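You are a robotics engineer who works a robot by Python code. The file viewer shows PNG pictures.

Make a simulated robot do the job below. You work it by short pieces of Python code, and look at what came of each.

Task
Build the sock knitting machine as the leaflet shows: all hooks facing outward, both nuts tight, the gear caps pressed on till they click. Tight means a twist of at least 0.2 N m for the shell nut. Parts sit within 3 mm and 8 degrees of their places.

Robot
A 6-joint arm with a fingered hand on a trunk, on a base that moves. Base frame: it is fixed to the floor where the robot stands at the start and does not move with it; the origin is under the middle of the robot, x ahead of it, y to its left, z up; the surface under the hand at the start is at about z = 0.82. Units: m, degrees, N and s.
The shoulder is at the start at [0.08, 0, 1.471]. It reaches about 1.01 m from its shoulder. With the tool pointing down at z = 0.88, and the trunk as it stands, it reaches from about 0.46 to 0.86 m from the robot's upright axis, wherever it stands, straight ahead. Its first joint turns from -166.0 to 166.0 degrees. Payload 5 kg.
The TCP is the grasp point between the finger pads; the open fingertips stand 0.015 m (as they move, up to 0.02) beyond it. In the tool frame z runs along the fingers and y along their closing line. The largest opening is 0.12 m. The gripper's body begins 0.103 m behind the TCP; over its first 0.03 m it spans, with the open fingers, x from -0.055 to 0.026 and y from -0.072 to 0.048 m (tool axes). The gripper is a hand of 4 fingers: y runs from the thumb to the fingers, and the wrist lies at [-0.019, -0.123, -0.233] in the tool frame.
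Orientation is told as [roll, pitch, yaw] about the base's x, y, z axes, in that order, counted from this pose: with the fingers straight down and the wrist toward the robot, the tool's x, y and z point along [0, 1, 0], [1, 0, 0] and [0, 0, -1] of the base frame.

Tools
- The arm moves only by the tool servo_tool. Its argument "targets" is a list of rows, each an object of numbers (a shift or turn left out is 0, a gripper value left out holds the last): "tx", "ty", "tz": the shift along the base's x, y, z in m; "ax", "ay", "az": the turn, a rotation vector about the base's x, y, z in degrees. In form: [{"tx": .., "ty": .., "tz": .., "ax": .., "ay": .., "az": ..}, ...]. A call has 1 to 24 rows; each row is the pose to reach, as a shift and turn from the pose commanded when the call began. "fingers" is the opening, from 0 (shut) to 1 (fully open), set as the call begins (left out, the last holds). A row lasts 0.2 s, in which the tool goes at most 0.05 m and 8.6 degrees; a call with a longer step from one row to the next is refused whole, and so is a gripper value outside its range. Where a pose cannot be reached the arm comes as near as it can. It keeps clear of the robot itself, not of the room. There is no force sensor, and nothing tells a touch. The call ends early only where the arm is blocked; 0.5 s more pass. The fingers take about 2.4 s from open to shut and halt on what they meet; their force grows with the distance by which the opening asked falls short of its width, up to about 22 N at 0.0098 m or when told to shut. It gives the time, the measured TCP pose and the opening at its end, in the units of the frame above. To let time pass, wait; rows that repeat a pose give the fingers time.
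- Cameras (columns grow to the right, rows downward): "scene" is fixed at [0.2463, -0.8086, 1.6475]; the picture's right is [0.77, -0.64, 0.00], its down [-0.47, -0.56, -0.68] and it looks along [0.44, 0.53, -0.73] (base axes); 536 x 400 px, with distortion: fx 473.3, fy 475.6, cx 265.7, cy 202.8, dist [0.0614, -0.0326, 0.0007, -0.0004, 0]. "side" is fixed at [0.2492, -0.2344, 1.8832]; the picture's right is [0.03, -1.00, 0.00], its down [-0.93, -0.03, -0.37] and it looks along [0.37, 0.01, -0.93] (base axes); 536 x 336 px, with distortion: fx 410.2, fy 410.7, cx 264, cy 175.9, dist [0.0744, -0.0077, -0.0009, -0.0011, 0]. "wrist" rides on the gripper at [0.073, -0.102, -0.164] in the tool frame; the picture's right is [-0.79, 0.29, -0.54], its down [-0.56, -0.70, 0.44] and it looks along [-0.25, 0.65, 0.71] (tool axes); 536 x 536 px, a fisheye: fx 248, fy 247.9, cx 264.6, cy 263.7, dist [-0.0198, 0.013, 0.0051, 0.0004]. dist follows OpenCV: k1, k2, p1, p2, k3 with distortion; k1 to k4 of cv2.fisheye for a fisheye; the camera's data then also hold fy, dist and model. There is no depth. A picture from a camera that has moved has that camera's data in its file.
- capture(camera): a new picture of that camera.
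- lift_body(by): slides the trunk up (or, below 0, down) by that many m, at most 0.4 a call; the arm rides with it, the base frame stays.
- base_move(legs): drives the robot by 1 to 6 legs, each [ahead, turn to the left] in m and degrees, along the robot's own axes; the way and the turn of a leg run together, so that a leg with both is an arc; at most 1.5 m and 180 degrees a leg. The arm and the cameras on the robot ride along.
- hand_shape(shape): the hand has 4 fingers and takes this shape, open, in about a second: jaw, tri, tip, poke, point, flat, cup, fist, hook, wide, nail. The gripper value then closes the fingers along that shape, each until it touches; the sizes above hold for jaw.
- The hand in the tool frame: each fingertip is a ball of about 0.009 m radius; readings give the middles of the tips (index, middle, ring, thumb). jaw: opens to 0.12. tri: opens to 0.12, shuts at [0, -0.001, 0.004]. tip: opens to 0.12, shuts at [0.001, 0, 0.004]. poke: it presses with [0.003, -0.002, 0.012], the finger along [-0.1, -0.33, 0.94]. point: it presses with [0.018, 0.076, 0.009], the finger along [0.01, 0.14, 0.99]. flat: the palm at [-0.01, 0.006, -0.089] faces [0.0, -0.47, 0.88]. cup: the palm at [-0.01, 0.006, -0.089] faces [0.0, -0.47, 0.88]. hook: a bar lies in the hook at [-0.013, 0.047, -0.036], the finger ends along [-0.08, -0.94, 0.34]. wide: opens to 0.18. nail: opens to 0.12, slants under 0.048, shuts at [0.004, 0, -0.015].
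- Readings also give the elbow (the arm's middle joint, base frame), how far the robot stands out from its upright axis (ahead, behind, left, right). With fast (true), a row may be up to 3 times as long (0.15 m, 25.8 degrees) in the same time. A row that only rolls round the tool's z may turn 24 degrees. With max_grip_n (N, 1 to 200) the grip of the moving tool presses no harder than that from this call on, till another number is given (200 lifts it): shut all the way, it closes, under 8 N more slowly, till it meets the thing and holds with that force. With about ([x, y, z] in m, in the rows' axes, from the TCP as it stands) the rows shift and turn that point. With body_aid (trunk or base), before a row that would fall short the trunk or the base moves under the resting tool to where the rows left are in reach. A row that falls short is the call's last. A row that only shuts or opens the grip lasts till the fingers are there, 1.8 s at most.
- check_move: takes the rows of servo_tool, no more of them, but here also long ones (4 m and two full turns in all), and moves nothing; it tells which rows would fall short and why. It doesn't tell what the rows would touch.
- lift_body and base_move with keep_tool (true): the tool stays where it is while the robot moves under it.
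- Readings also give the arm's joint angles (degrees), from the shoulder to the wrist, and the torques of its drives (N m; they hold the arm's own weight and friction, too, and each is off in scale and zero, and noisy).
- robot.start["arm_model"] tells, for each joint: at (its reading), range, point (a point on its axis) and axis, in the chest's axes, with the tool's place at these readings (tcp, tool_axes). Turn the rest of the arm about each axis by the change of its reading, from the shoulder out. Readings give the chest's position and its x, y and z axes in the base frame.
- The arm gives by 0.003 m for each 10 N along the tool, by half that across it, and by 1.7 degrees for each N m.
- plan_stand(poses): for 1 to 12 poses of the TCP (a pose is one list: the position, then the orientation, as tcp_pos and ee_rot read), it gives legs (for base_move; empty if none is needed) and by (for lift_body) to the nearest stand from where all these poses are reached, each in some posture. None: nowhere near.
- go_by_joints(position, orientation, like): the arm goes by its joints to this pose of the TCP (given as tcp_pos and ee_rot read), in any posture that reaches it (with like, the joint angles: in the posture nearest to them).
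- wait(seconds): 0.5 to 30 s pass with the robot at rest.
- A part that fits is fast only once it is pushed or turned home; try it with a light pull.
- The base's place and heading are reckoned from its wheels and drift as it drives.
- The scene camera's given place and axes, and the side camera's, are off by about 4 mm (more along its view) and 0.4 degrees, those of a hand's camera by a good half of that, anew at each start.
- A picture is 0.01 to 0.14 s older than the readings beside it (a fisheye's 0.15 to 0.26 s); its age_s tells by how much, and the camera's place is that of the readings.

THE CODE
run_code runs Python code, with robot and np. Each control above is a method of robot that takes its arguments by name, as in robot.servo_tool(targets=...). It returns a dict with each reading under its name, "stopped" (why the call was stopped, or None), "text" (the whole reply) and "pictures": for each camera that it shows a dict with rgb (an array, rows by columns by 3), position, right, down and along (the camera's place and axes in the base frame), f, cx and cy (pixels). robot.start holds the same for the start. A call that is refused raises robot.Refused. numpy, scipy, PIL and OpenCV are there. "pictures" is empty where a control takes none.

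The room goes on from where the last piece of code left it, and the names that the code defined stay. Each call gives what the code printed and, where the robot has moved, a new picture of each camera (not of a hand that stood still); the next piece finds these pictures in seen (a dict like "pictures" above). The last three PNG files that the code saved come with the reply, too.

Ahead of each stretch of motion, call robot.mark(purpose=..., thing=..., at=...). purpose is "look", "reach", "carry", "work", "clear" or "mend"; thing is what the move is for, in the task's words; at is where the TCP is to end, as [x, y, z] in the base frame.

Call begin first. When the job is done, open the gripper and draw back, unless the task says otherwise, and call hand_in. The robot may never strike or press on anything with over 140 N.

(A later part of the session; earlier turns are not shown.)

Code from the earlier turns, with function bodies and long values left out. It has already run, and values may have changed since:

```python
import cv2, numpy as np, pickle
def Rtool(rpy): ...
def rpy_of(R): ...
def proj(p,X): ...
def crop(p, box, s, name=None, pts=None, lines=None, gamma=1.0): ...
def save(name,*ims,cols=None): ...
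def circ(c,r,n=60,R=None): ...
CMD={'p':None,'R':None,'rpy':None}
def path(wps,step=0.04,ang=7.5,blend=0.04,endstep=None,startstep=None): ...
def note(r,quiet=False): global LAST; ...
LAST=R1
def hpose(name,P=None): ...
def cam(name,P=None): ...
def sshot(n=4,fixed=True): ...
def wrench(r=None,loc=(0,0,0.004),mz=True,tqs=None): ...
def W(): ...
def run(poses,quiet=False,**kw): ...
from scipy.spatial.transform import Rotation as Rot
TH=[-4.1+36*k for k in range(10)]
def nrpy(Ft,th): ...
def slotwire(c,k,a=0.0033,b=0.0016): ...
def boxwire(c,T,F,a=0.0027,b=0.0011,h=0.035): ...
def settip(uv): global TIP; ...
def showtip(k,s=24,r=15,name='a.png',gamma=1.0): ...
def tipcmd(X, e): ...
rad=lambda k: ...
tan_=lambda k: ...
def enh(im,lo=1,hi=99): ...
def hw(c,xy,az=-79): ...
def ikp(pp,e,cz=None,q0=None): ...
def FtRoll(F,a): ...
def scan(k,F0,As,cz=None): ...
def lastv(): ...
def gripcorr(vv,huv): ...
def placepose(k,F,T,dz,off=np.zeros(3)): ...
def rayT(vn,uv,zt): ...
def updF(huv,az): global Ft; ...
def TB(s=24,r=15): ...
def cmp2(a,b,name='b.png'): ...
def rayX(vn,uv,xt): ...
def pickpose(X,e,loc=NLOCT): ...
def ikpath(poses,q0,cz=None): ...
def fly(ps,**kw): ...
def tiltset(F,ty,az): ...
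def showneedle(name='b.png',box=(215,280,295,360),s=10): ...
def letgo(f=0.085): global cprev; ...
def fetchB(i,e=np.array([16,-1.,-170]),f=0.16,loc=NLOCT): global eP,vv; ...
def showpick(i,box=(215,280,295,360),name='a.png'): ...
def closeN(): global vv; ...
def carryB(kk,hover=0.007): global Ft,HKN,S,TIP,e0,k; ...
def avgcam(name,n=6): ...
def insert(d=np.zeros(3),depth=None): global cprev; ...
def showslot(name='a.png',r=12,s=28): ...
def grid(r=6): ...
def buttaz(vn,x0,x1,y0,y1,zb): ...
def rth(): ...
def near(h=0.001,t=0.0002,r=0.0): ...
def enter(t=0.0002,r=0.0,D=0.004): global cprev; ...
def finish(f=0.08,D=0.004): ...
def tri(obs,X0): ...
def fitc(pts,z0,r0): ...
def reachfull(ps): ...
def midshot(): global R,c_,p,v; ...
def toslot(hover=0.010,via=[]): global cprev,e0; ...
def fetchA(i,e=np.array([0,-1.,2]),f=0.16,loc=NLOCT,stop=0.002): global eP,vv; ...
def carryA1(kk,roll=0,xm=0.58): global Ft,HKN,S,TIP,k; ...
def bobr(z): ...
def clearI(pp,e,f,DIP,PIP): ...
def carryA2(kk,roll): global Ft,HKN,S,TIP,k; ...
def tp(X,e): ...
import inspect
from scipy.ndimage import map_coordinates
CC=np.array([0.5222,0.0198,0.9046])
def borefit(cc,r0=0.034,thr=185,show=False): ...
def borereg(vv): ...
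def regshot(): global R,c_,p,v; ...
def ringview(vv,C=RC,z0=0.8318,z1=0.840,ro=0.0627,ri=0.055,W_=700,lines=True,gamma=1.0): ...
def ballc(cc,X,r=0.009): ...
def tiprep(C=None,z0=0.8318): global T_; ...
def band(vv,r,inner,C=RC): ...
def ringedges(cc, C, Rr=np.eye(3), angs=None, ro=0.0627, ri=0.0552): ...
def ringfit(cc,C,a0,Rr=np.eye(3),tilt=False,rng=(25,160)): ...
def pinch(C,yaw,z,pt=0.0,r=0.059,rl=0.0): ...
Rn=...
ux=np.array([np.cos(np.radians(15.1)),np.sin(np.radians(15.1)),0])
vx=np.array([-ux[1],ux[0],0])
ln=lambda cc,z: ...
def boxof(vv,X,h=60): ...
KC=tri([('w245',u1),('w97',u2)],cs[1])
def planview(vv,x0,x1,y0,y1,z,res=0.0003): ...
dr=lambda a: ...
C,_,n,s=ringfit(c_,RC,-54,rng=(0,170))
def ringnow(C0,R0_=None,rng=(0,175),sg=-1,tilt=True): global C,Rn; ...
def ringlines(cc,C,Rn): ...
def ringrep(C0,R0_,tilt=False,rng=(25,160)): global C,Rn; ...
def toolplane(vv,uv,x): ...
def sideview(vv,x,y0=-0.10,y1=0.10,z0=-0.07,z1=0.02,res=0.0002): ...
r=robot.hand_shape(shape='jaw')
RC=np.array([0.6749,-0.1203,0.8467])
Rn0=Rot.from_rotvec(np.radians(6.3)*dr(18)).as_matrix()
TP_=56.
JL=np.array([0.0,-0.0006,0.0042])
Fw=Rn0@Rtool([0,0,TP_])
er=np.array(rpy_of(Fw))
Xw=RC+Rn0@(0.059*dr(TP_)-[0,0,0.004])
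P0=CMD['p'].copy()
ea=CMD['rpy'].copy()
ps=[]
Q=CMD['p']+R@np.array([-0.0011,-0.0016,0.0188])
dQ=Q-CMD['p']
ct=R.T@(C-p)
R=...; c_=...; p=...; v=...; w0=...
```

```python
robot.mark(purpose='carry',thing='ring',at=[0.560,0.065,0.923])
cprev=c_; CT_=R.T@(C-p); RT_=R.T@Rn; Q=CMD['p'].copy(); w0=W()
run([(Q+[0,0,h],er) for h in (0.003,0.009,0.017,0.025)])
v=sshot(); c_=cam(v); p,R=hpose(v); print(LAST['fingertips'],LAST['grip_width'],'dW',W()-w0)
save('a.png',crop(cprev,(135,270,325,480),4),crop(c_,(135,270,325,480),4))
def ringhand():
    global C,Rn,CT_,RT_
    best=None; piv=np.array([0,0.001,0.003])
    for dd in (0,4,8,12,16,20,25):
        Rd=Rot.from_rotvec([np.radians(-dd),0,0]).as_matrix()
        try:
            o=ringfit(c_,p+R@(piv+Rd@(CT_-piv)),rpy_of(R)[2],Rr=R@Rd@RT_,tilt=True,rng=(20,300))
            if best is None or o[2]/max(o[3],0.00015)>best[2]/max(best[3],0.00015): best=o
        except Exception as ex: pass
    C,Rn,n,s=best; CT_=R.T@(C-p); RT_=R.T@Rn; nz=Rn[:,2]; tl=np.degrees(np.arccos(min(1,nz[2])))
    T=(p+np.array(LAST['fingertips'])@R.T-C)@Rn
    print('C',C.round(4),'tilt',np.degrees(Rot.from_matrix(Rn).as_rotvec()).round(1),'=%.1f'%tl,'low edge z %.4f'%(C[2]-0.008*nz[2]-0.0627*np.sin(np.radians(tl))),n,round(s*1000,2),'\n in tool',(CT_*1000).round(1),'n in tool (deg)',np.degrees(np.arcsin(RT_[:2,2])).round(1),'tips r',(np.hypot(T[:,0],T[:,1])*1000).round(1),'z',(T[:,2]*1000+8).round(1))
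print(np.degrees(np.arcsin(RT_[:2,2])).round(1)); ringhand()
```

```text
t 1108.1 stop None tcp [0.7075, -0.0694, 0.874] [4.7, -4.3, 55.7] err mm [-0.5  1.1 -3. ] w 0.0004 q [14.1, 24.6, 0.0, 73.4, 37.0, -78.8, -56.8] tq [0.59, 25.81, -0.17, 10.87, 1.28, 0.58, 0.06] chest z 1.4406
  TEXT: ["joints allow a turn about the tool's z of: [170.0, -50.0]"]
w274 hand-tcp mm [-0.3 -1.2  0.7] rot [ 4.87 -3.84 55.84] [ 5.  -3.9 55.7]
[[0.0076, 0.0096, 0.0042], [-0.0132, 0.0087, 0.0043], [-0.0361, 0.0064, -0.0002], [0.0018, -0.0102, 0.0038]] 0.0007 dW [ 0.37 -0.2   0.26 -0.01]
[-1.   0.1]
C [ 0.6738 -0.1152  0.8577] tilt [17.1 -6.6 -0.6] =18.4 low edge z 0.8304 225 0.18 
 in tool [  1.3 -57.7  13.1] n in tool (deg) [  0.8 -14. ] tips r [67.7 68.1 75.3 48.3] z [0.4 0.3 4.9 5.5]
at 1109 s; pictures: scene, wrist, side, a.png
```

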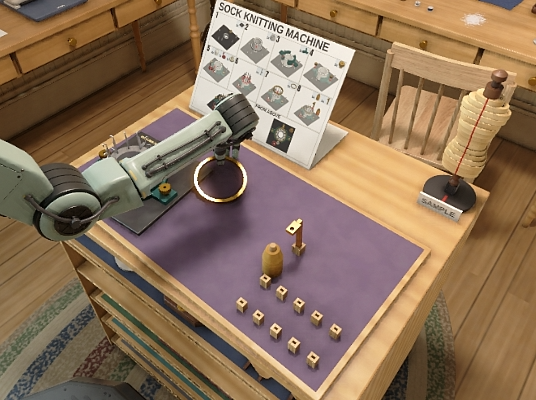

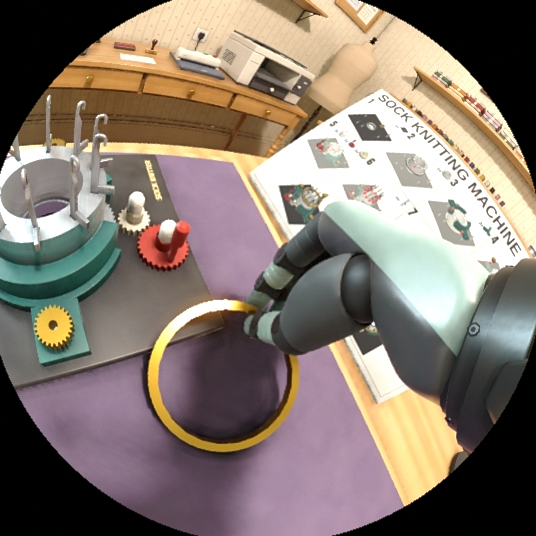

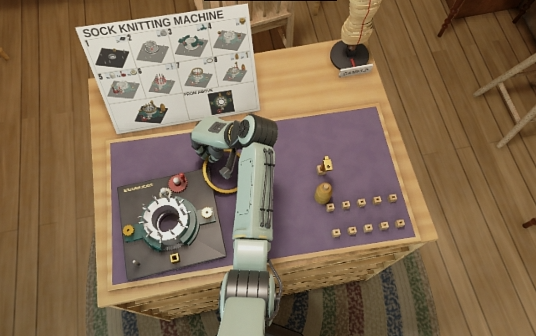

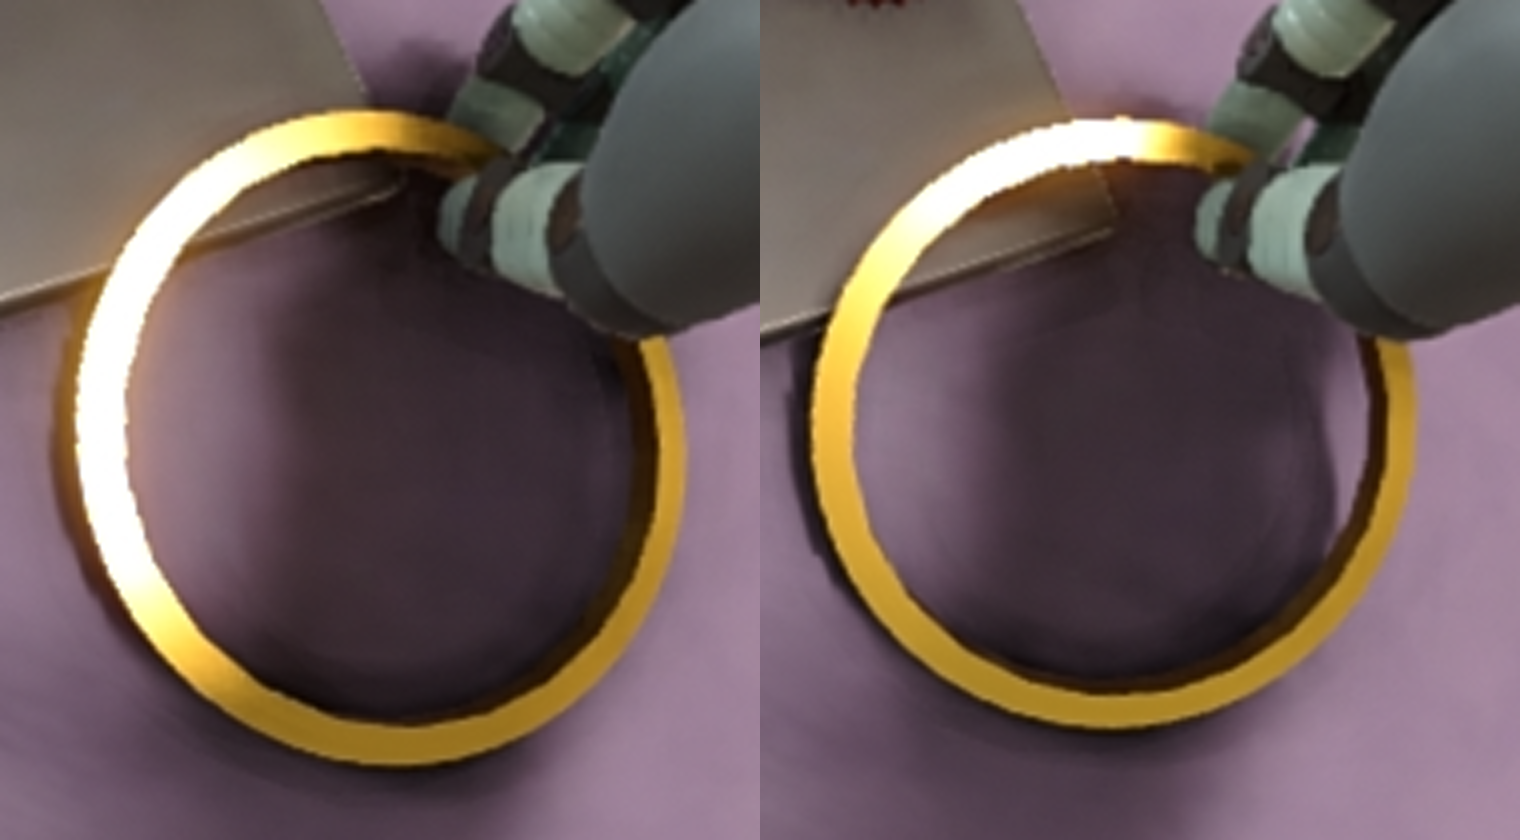

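```python
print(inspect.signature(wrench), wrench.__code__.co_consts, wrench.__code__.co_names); print(wrench())
cprev=c_; Q=CMD['p'].copy(); w1=W()
run([(Q+[0,0,h],er) for h in (0.001,0.004,0.007)],fingers=0,max_grip_n=200)
v=sshot(); c_=cam(v); p,R=hpose(v); print(LAST['fingertips'],LAST['grip_width'],'dW',W()-w1,W()-w0)
ringhand(); T_=p+np.array(LAST['fingertips'])@R.T
save('a.png',crop(cprev,(135,270,325,480),4),crop(c_,(135,270,325,480),4))
save('b.png',crop(c_,(230,270,310,360),10,lines=[ballc(c_,T_[0],0.0085),ballc(c_,T_[3],0.01)]+ringlines(c_,C,Rn),gamma=0.7))
```

```text
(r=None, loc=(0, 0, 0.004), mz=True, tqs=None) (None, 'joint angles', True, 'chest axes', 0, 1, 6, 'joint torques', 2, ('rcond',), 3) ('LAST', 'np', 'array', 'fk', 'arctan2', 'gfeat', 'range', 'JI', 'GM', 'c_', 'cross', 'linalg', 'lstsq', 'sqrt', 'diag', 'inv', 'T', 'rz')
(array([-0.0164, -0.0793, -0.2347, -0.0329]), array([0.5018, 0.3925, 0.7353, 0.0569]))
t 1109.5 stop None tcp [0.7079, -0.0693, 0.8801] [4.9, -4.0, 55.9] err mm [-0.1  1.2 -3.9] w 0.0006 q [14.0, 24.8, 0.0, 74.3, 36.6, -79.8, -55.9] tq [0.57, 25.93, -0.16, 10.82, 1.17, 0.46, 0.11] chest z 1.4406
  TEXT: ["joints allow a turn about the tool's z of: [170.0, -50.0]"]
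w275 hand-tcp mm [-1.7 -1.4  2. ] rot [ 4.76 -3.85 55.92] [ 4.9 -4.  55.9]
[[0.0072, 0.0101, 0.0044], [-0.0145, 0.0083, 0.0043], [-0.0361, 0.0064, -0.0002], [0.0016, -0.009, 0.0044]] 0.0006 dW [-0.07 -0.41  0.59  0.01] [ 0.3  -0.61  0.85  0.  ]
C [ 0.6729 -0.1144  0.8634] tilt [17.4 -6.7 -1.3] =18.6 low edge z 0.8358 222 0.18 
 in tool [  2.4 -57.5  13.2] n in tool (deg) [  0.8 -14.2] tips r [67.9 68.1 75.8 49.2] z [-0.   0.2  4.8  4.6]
at 1110 s; pictures: scene, wrist, side, a.png, b.png
```

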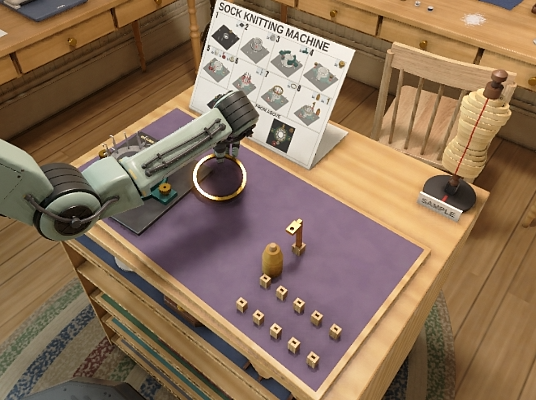

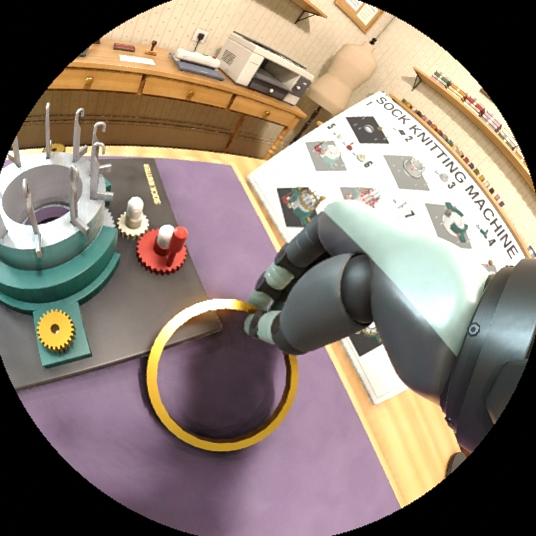

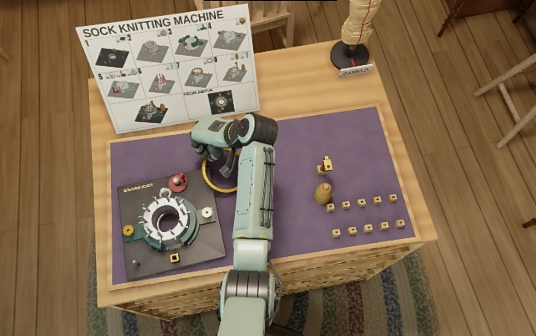

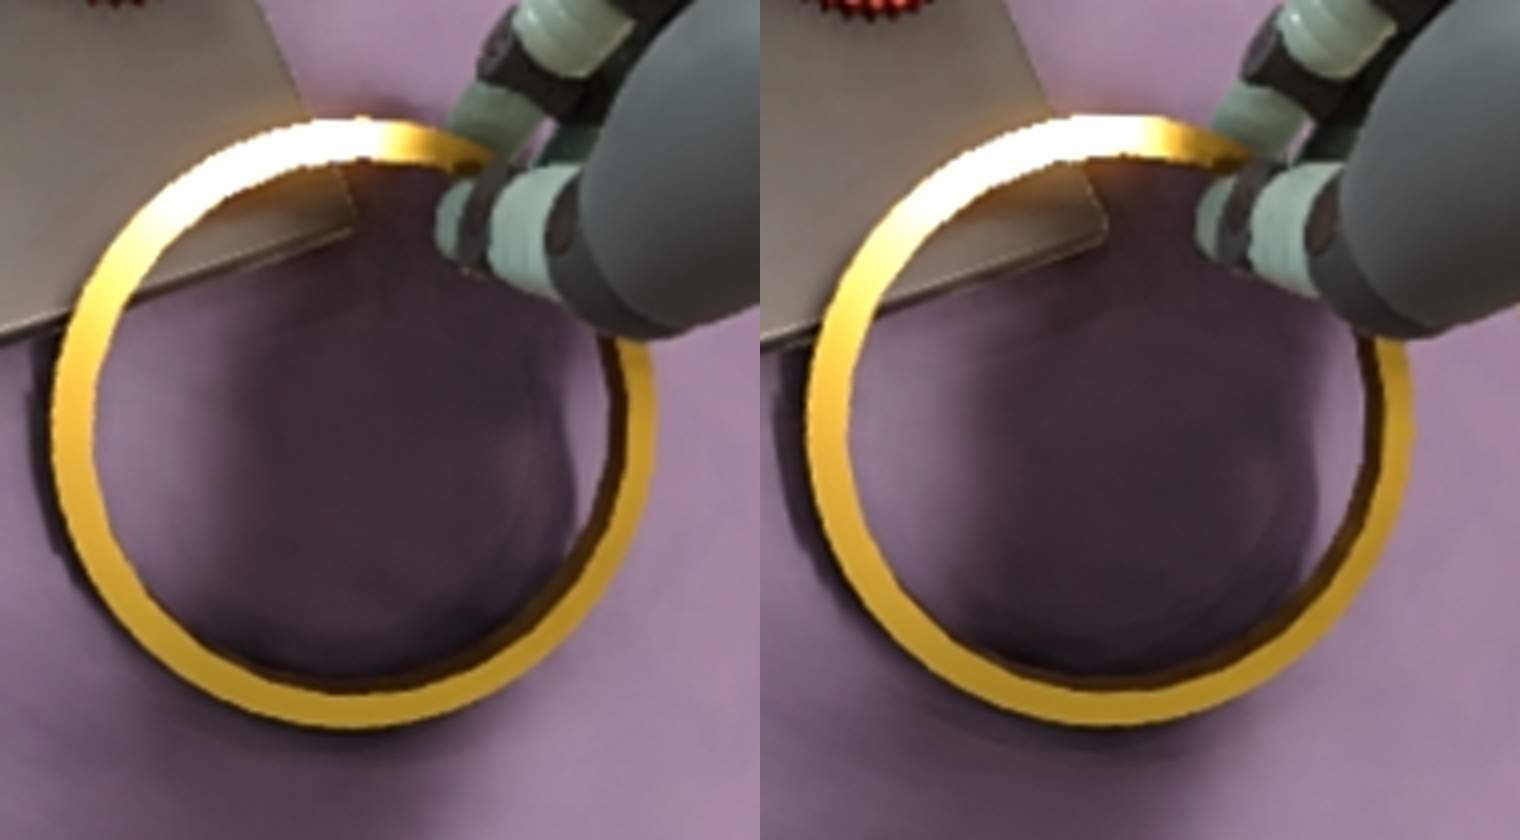

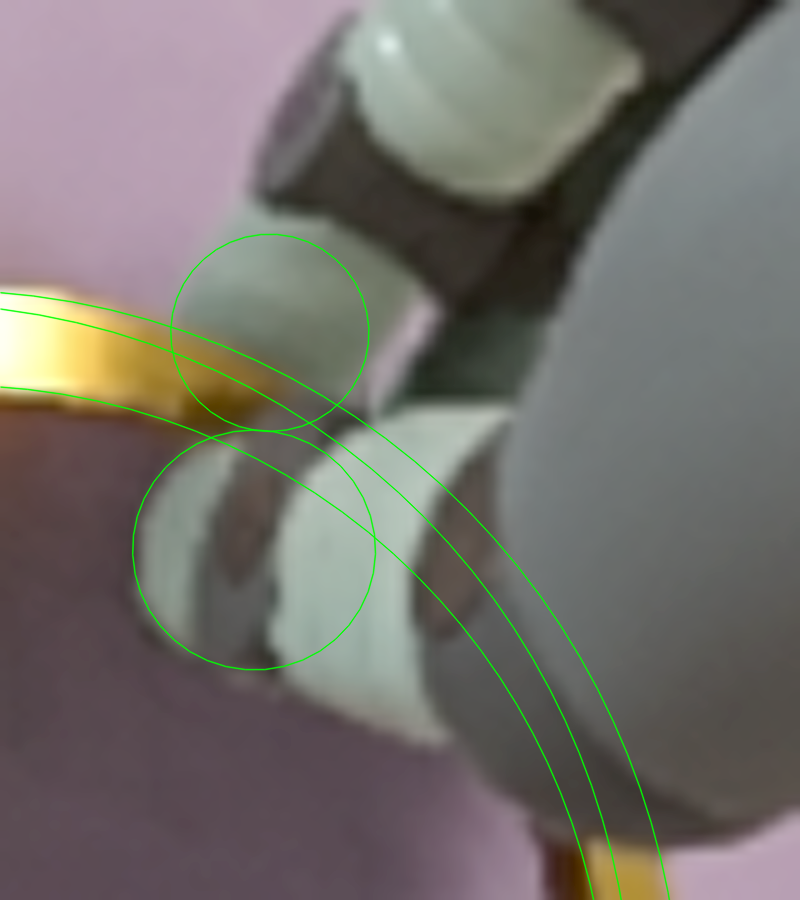

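```python
def ringpose(Ctop,tilt,az):
    # hand pose that puts the ring's top centre at Ctop, pinched side (azimuth az) higher by tilt
    nt=RT_[:,2]; yt=np.array([0.0012,-0.009,0.004])-CT_; yt-=nt*(yt@nt); yt/=np.linalg.norm(yt)
    A_=np.c_[yt,np.cross(nt,yt),nt]; t=np.radians(tilt)
    yw=dr(az)*np.cos(t)+np.array([0,0,np.sin(t)]); nw=-dr(az)*np.sin(t)+np.array([0,0,np.cos(t)])
    Rw=np.c_[yw,np.cross(nw,yw),nw]@A_.T
    return np.array(Ctop)-Rw@CT_,np.array(rpy_of(Rw))
g1=ringpose([0.665,-0.105,0.935],5,54); g2=ringpose([0.5222,0.0198,0.990],4,49.9); g3=ringpose([0.5222,0.0198,0.929],5,49.9); print(g1,g2,g3)
ps=path([(CMD['p']+[0,0,0.015],er+[-1,2,0]),g1],step=0.018,ang=3.5,blend=0.01,startstep=0.006,endstep=0.008); print(len(ps))
print(reachfull(ps+path([g1,g2,g3])[6:]))
run(ps); er=g1[1]
v=sshot(); c_=cam(v); p,R=hpose(v); print(LAST['fingertips'],LAST['grip_width']); ringhand()
save('a.png',crop(c_,(135,270,325,480),4,lines=ringlines(c_,C,Rn)))
```

```text
(array([ 0.7004, -0.0579,  0.9388]), array([ 0.6642,  9.2496, 55.5718])) (array([0.561 , 0.0643, 0.9928]), array([ 0.6921, 10.2492, 51.4765])) (array([0.5609, 0.0643, 0.9328]), array([ 0.6642,  9.2496, 51.4718]))
6
every row is in reach
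fingertips at the last pose, as now bent (base frame): [[0.561, 0.076, 0.926], [0.576, 0.061, 0.926], [0.592, 0.047, 0.93], [0.553, 0.058, 0.929]]
t 1111.6 stop None tcp [0.6996, -0.0567, 0.9377] [0.3, 9.2, 55.2] err mm [-0.8  1.2 -1.1] w 0.0002 q [6.9, 28.2, 0.0, 83.0, 20.9, -92.3, -44.8] tq [-0.02, 27.03, -0.55, 10.81, 0.78, 0.53, 0.07] chest z 1.4406
  TEXT: ["joints allow a turn about the tool's z of: [160.0, -70.0]"]
w276 hand-tcp mm [-1.8 -1.   0. ] rot [ 0.31  9.36 55.2 ] [ 0.5  9.1 55.2]
[[0.0072, 0.0101, 0.0044], [-0.0145, 0.0083, 0.0043], [-0.0361, 0.0064, -0.0002], [0.0016, -0.009, 0.0044]] 0.0002
C [ 0.6632 -0.1035  0.932 ] tilt [ 3.5 -4.4 -1.5] =5.6 low edge z 0.9179 212 0.16 
 in tool [  3.3 -57.   14.9] n in tool (deg) [  2.1 -14.6] tips r [67.7 68.2 76.1 49.2] z [1.4 1.2 5.2 6. ]
at 1112 s; pictures: scene, wrist, side, a.png
```

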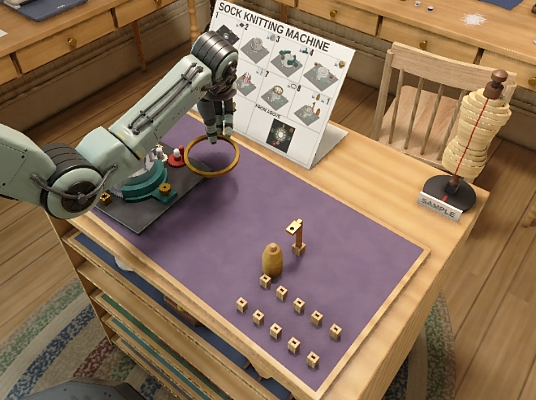

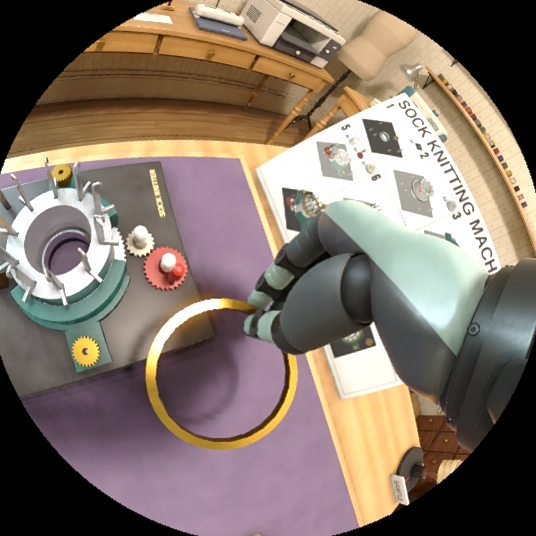

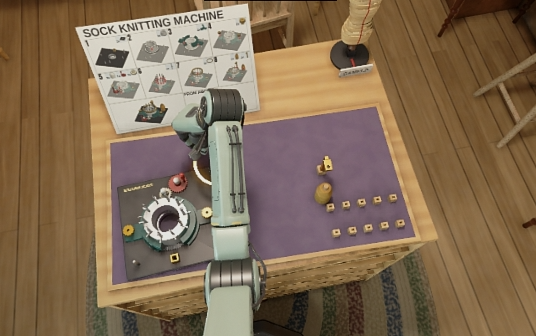

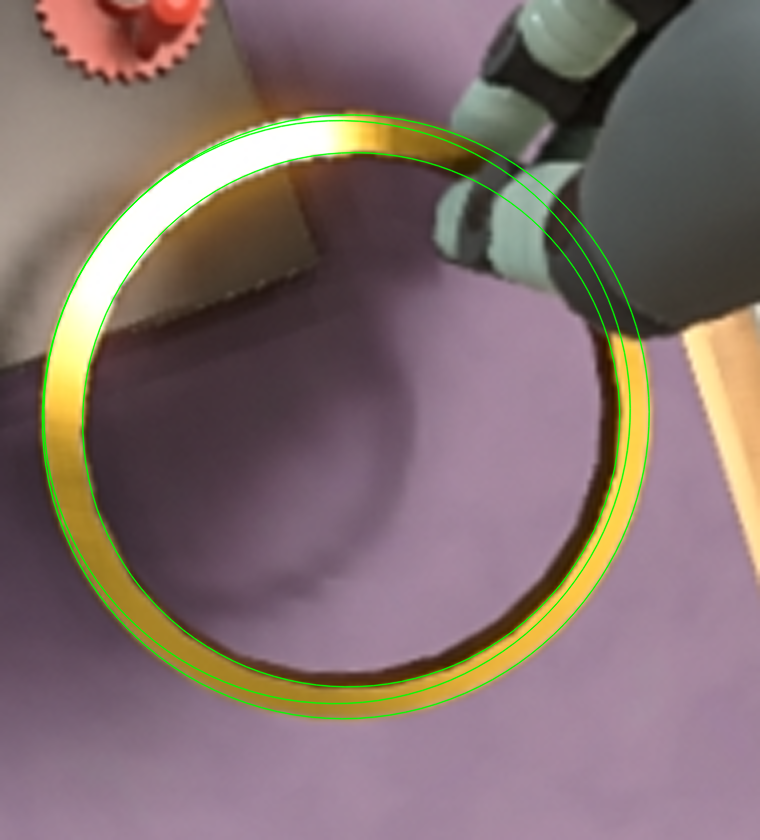

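```python
g1=ringpose([0.628,-0.073,0.990],3.5,52.5); g2=ringpose([0.5222,0.0198,0.987],3,49.9)
offs=np.array([-0.0008,0.0005,-0.0018]); g2=(g2[0]-offs,g2[1])
ps=path([g1,g2],step=0.035,ang=4,blend=0.025,startstep=0.012,endstep=0.008); print(len(ps))
run(ps); er=g2[1]
v=sshot(); c_=cam(v); p,R=hpose(v); print(LAST['fingertips'],LAST['grip_width'])
try: borereg(v)
except Exception as ex: print('bore',ex)
c_=cam(v); p,R=hpose(v); ringhand(); print('ring - axis mm',((C-CC)*1000).round(1))
def machlines(cc): return [proj(cc,circ(CC,r)) for r in (0.054,0.034)]+[proj(cc,circ(CC+[0,0,0.0535],0.052))]
save('a.png',crop(c_,(115,270,325,480),6,lines=ringlines(c_,C,Rn)[:2]+machlines(c_)))
```

```text
8
t 1114.1 stop None tcp [0.5612, 0.0625, 0.9902] [2.0, 11.3, 52.5] err mm [-0.4 -1.3 -1.6] w 0.0001 q [-10.5, 18.5, 0.0, 108.7, 14.1, -104.8, -22.1] tq [0.62, 21.79, -0.33, 9.87, 0.62, 0.76, 0.09] chest z 1.4406
  TEXT: ["joints allow a turn about the tool's z of: [80.0, -40.0]"]
w277 hand-tcp mm [-1.7 -1.1  0.9] rot [ 2.   11.35 52.57] [ 1.9 11.3 52.5]
[[0.0072, 0.0101, 0.0044], [-0.0145, 0.0083, 0.0043], [-0.0361, 0.0064, -0.0002], [0.0001, -0.01, 0.004]] 0.0001
w277 reg [ 0.8  -0.26  0.  ] [ 0.12 -0.05 33.83] 58
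C [0.5231 0.0183 0.9851] tilt [ 3.6 -2.5 -4.5] =4.4 low edge z 0.9723 246 0.25 
 in tool [  2.8 -57.2  15.3] n in tool (deg) [  1.9 -15.7] tips r [67.9 68.2 76.  48.5] z [0.4 0.3 4.4 6. ]
ring - axis mm [ 0.9 -1.5 80.5]
at 1115 s; pictures: scene, wrist, side, a.png
```

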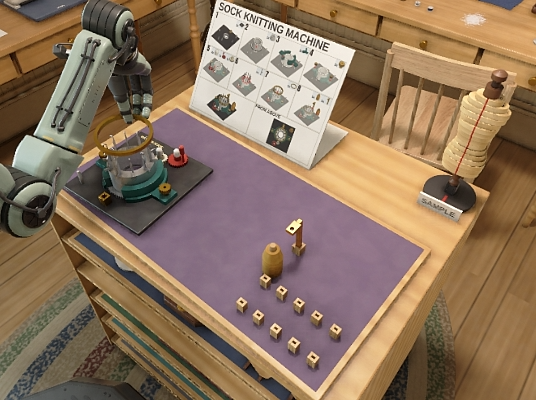

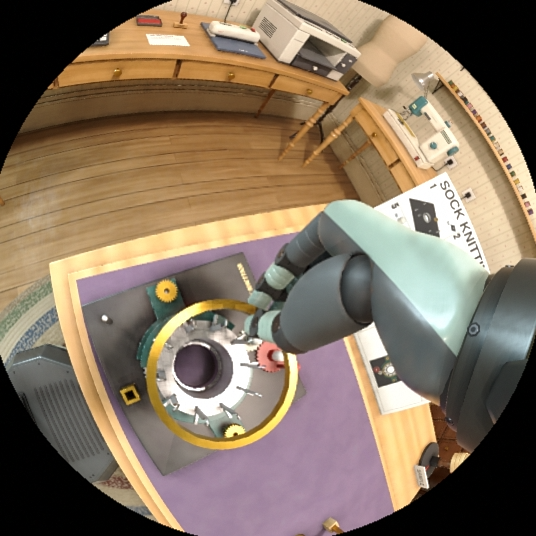

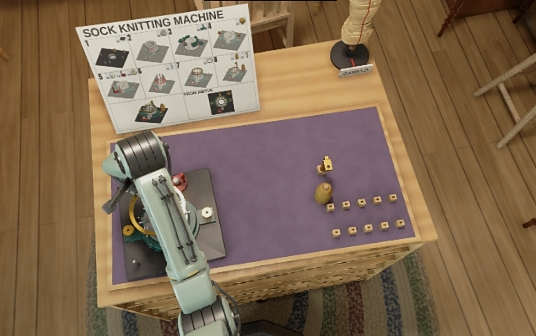

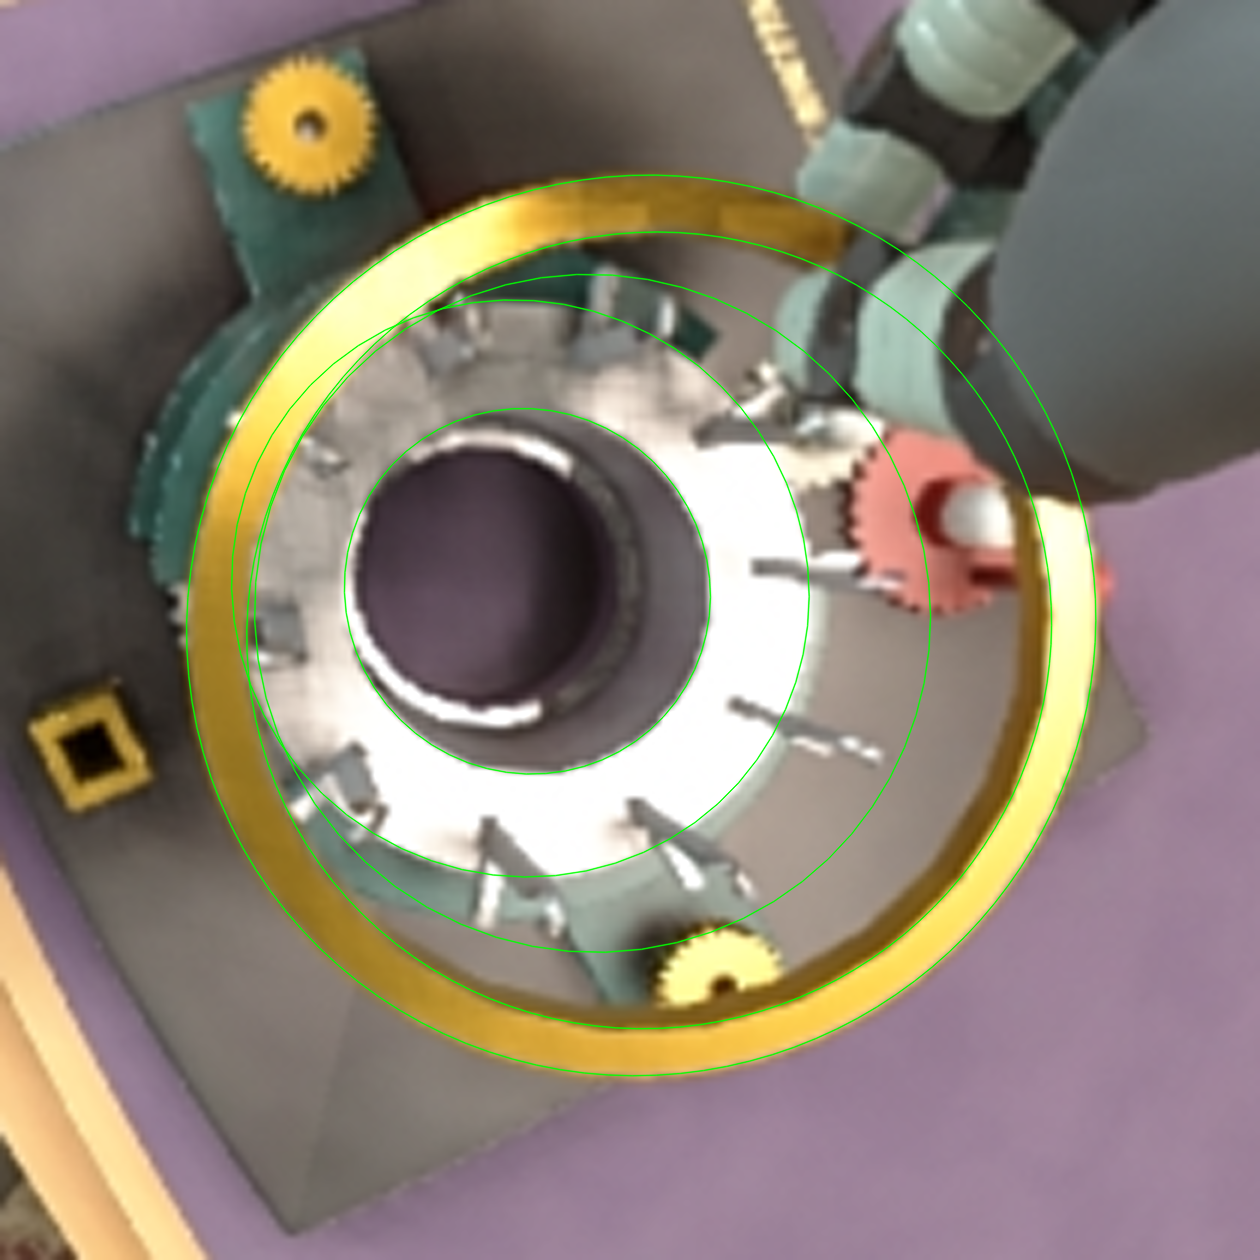

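```python
def slotaz(cc):
    # azimuth of the needles' feet on the cylinder top, by darkness along r=0.0445
    g=cc['rgb'].astype(float).mean(2); out=[]
    for j in range(10):
        aa=TH[j]+np.arange(-6,6.01,0.1); X=CC+0.0440*np.c_[np.cos(np.radians(aa)),np.sin(np.radians(aa)),0*aa]; u=proj(cc,X)
        pr=map_coordinates(g,[u[:,1],u[:,0]],order=1); w=np.clip(np.minimum(pr[:10].mean(),pr[-10:].mean())-pr-15,0,None)
        out.append(round(float((w*(aa-TH[j])).sum()/w.sum()),1) if w.sum()>300 else None)
    return out
print(slotaz(c_))
def thumbrep():
    th=p+R@np.array(LAST['fingertips'][3])-CC; ip=p+R@np.array([0.001,-0.011,-0.020])-CC
    for n_,x in (('ball',th),('IP',ip)): print(n_,'r %.1f'%(np.hypot(*x[:2])*1000),'tang off %.1f'%(x@dr(139.9)*1000),'z %.4f'%(x[2]+CC[2]),end='; ')
    print()
thumbrep()
def ringpose(Ctop,tilt,az):
    nt=RT_[:,2]; yt=np.array([0.0005,-0.010,0.0])-CT_; yt-=nt*(yt@nt); yt/=np.linalg.norm(yt)
    A_=np.c_[yt,np.cross(nt,yt),nt]; t=np.radians(tilt)
    yw=dr(az)*np.cos(t)+np.array([0,0,np.sin(t)]); nw=-dr(az)*np.sin(t)+np.array([0,0,np.cos(t)])
    Rw=np.c_[yw,np.cross(nw,yw),nw]@A_.T
    return np.array(Ctop)-Rw@CT_,Rw
def ringcmd(Ctop,tilt,az=49.9):
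    P_,Rw=ringpose(Ctop,tilt,az); dR=R@Rtool(CMD['rpy']).T
    return P_-(p-CMD['p']),np.array(rpy_of(dR.T@Rw))
g=ringcmd([0.5222,0.0198,0.955],4); print(g,CMD['p'],CMD['rpy'])
run([(g[0]+[0,0,0.024],g[1]),(g[0]+[0,0,0.016],g[1]),(g[0]+[0,0,0.007],g[1]),g]); er=g[1]
def ringshot():
    global v,c_,p,R
    v=sshot()
    try: borereg(v)
    except Exception as ex: print('bore',ex)
    c_=cam(v); p,R=hpose(v); ringhand(); print('ring - axis mm',((C-CC)*1000).round(1),'W',W()); thumbrep()
    save('a.png',crop(c_,(115,270,325,480),6,lines=ringlines(c_,C,Rn)[:2]+machlines(c_)[:2]))
print('W before',W()); ringshot()
```

```text
[-0.6, 0.1, None, None, None, None, 0.3, -0.1, -0.3, -0.4]
ball r 48.0 tang off -2.5 z 0.9868; IP r 51.7 tang off -2.3 z 1.0106; 
(array([0.5602, 0.0658, 0.9613]), array([ 1.7413, 11.9875, 53.2684])) [0.5616 0.0638 0.9918] [ 1.9696 11.5753 52.7473]
t 1115.8 stop None tcp [0.5584, 0.0651, 0.959] [1.5, 11.7, 53.0] err mm [-1.8 -0.7 -2.3] w 0.0001 q [-11.1, 16.6, 0.0, 105.9, 13.4, -100.3, -23.5] tq [0.53, 20.45, -0.22, 10.53, 0.53, 0.78, 0.05] chest z 1.4406
  TEXT: ["joints allow a turn about the tool's z of: [90.0, -50.0]"]
W before [-1.02 -0.21 -1.28  0.12]
w278 hand-tcp mm [ 0.7 -0.3  1.2] rot [ 1.57 11.74 53.08] [ 1.5 11.6 53. ]
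w278 reg [1.98 0.67 0.  ] [ 0.12 -0.05 34.07] 58
C [0.5228 0.02   0.956 ] tilt [ 3.3 -2.4 -3.9] =4.1 low edge z 0.9436 248 0.27 
 in tool [  2.2 -57.2  15.3] n in tool (deg) [  1.5 -15.7] tips r [67.9 68.  75.8 48.5] z [0.3 0.4 4.6 6. ]
ring - axis mm [ 0.6  0.2 51.4] W [-1.52 -0.46 -0.74  0.09]
ball r 49.1 tang off -0.1 z 0.9574; IP r 52.9 tang off 0.4 z 0.9812;
at 1116 s; pictures: scene, wrist, side, a.png
```

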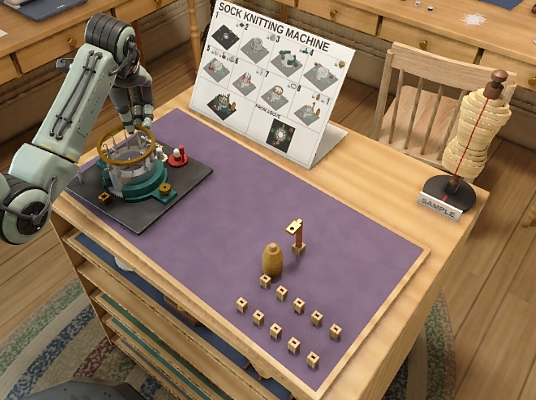

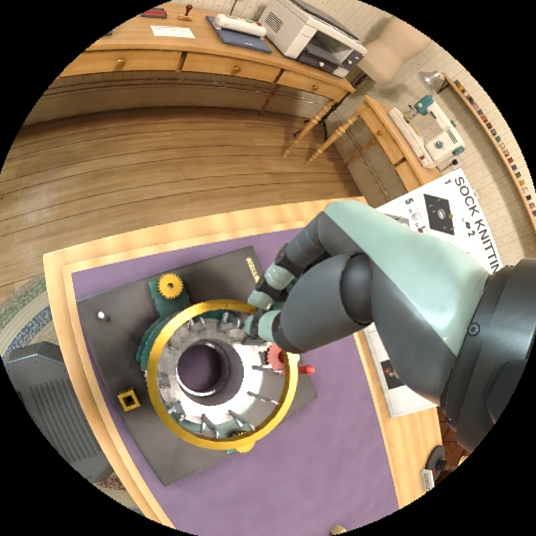

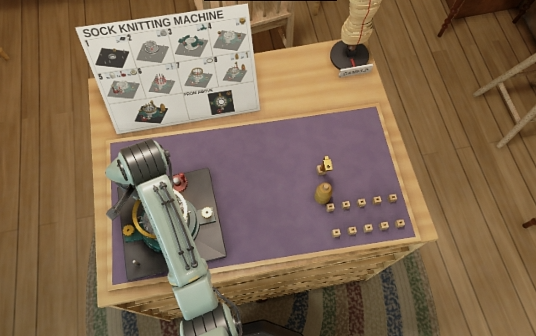

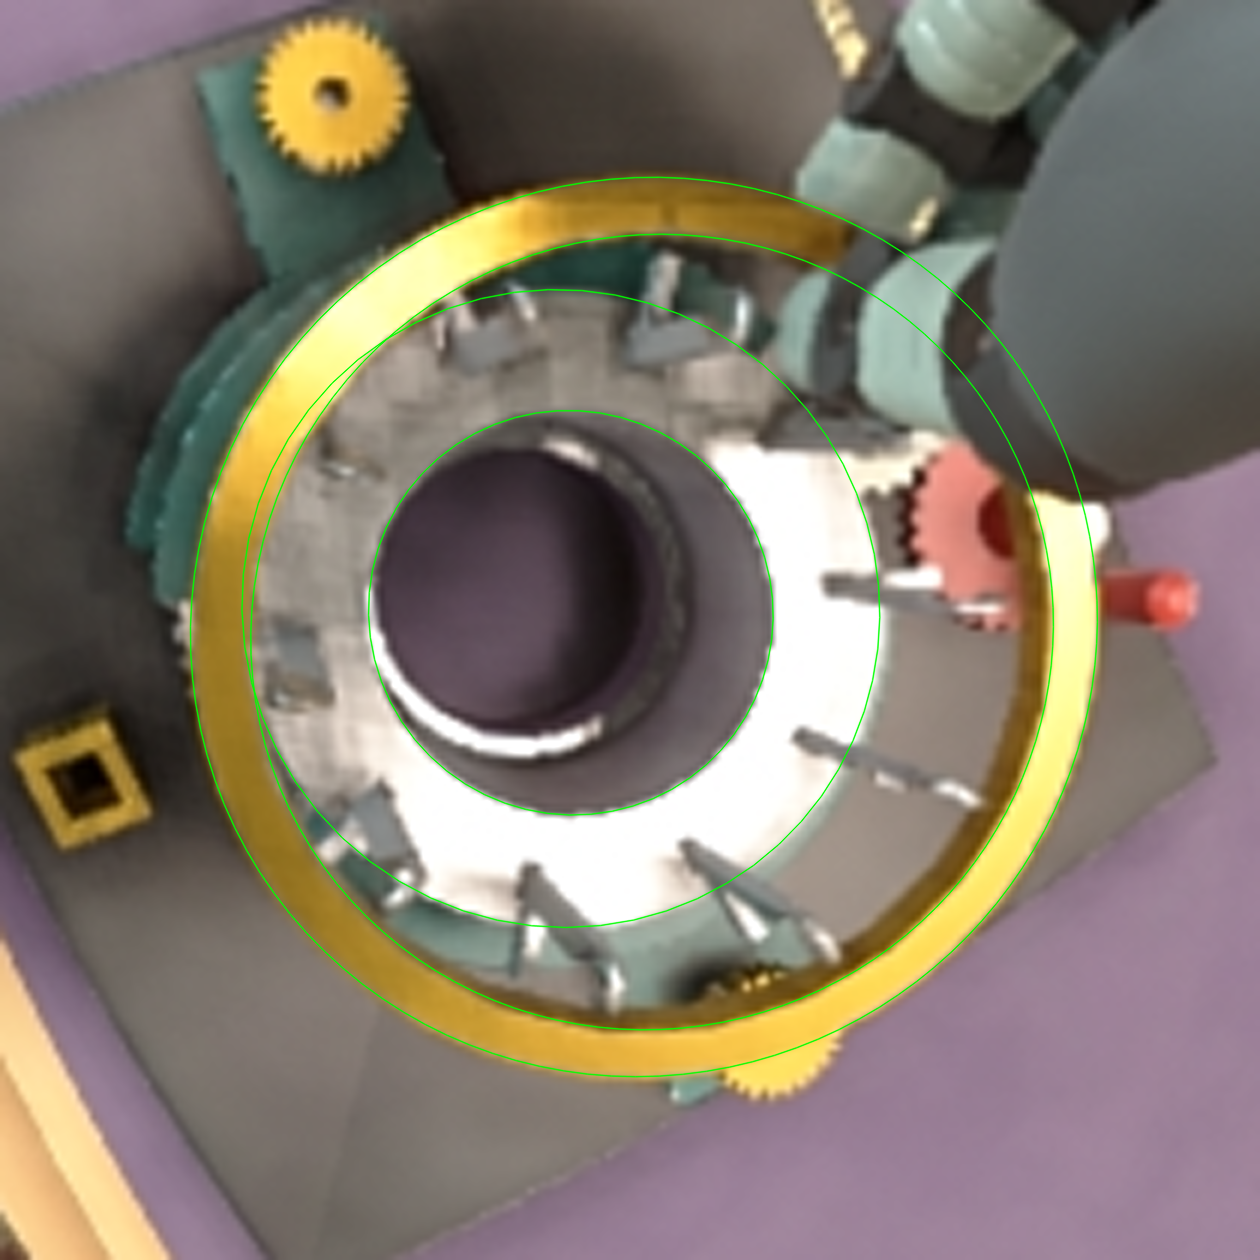

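```python
w0=W(); g=ringcmd([0.5222,0.0198,0.929],4.0); P0=CMD['p'].copy(); print(g[0]-P0)
run([(g[0]+[0,0,0.020],g[1]),(g[0]+[0,0,0.012],g[1]),(g[0]+[0,0,0.005],g[1]),g]); er=g[1]
ringshot(); print('dW',W()-w0)
```

```text
[-0.     -0.0006 -0.0271]
t 1117.5 stop None tcp [0.5596, 0.0656, 0.9319] [1.6, 12.0, 52.4] err mm [-0.6  0.5 -2.3] w 0.0001 q [-11.2, 15.2, 0.0, 103.1, 12.9, -96.4, -23.9] tq [0.08, 20.81, -0.21, 10.52, 0.52, 0.75, 0.05] chest z 1.4407
  TEXT: ["joints allow a turn about the tool's z of: [90.0, -60.0]"]
w279 hand-tcp mm [-1.6  0.7  0.3] rot [ 1.59 12.03 52.54] [ 1.6 12.  52.4]
w279 reg [ 1.57 -0.36  0.  ] [ 0.12 -0.05 34.16] 53
C [0.523  0.02   0.9293] tilt [ 3.6 -1.8 -4.5] =4.0 low edge z 0.9169 226 0.24 
 in tool [  2.  -57.3  15.1] n in tool (deg) [  0.9 -16. ] tips r [67.9 68.  75.7 48.6] z [-0.2  0.1  4.6  5.6]
ring - axis mm [ 0.8  0.2 24.7] W [-1.35 -0.31 -0.67  0.11]
ball r 49.3 tang off -0.5 z 0.9302; IP r 53.3 tang off -0.1 z 0.9539; 
dW [0.17 0.15 0.07 0.02]
at 1118 s; pictures: scene, wrist, side, a.png
```

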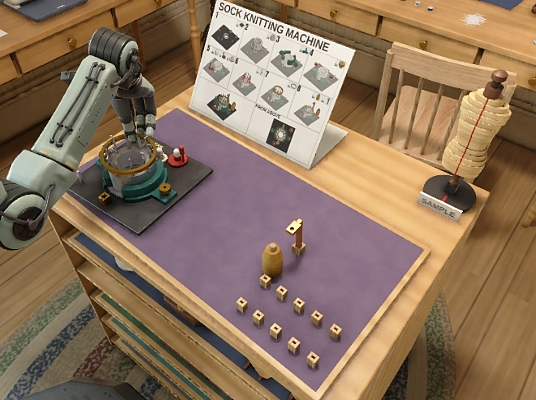

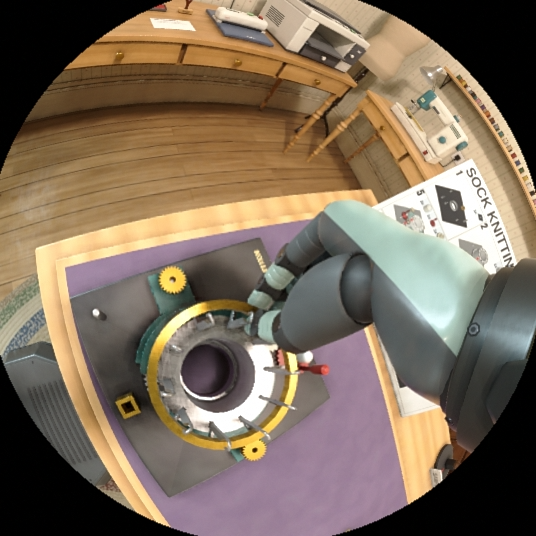

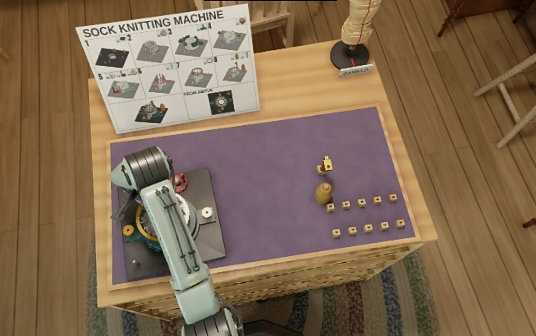

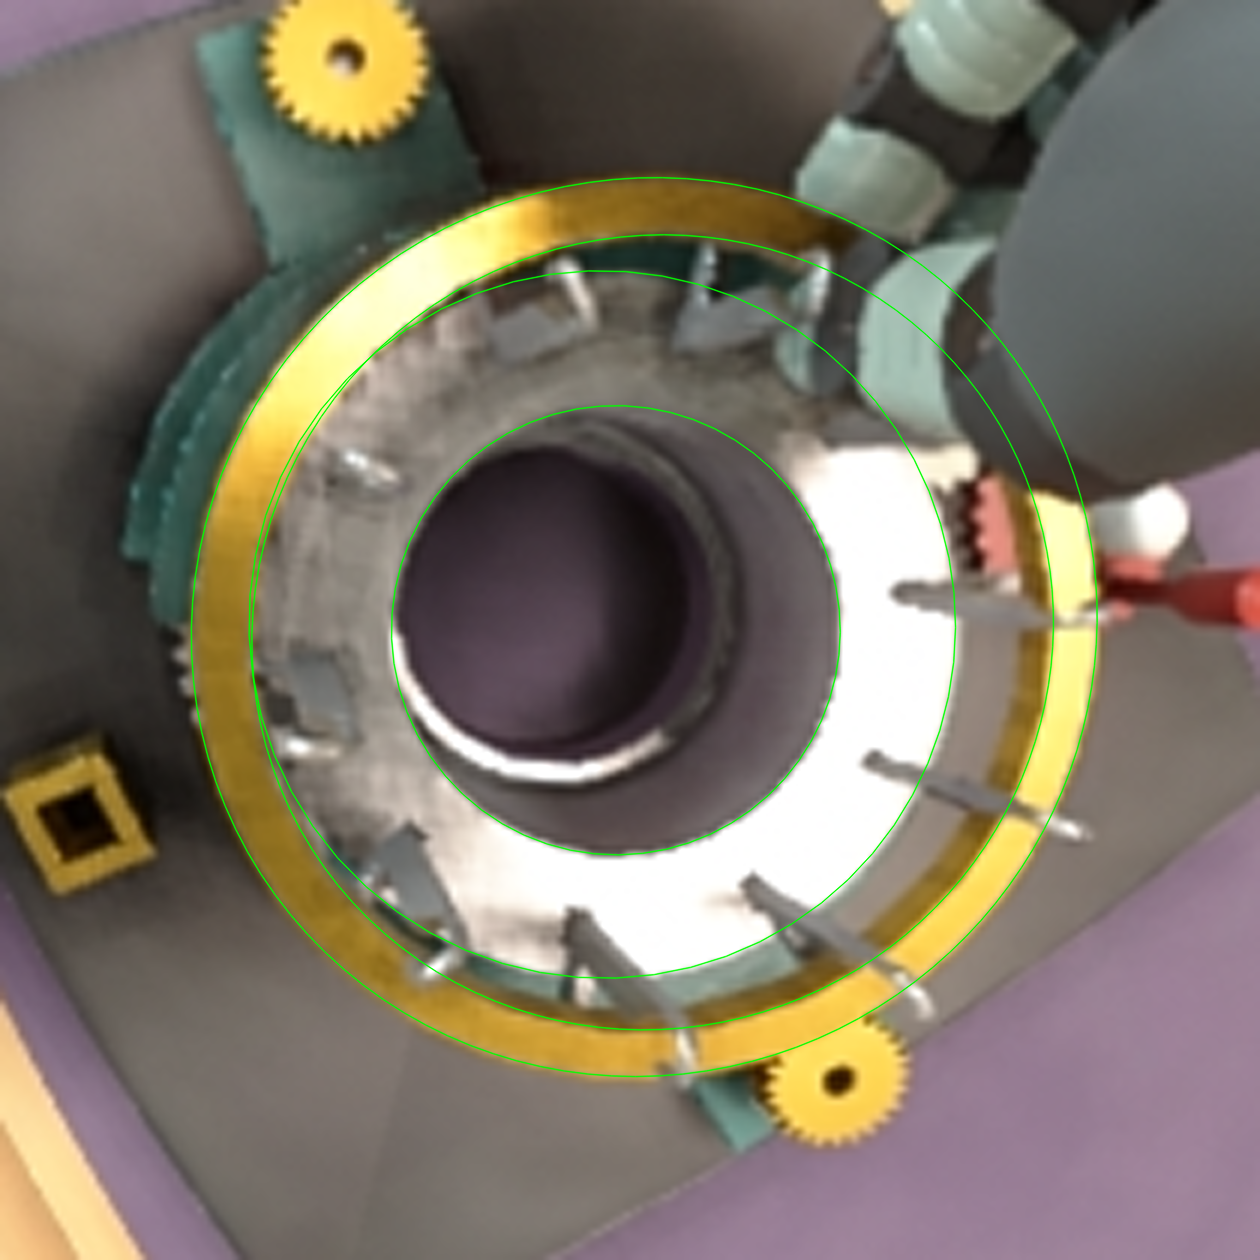

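```python
w0=W(); Q=CMD['p']+[-0.0011,-0.0006,-0.0048]
run([(Q+[0,0,0.002],er),(Q,er)])
ringshot(); print('dW',W()-w0)
```

```text
t 1118.7 stop None tcp [0.5577, 0.0657, 0.9283] [1.6, 12.0, 52.4] err mm [-1.4  1.2 -1.1] w 0.0001 q [-11.2, 14.7, 0.0, 103.0, 12.9, -95.9, -24.0] tq [0.45, 20.44, -0.33, 11.0, 0.56, 0.8, 0.05] chest z 1.4406
  TEXT: ["joints allow a turn about the tool's z of: [100.0, -60.0]"]
w280 hand-tcp mm [-0.5 -1.  -0.2] rot [ 1.51 11.97 52.44] [ 1.6 11.9 52.4]
w280 reg [ 1.52 -0.95  0.  ] [ 0.12 -0.05 34.34] 53
C [0.5212 0.0191 0.9252] tilt [ 3.7 -1.8 -4.6] =4.1 low edge z 0.9128 228 0.29 
 in tool [  1.9 -57.3  15.3] n in tool (deg) [  0.8 -16. ] tips r [68.  68.1 75.7 48.6] z [-0.   0.2  4.8  5.8]
ring - axis mm [-1.  -0.7 20.6] W [-1.17  0.05 -1.08  0.07]
ball r 47.4 tang off 0.3 z 0.9264; IP r 51.4 tang off 0.8 z 0.9501; 
dW [ 0.18  0.36 -0.41 -0.04]
at 1119 s; pictures: scene, wrist, side, a.png
```

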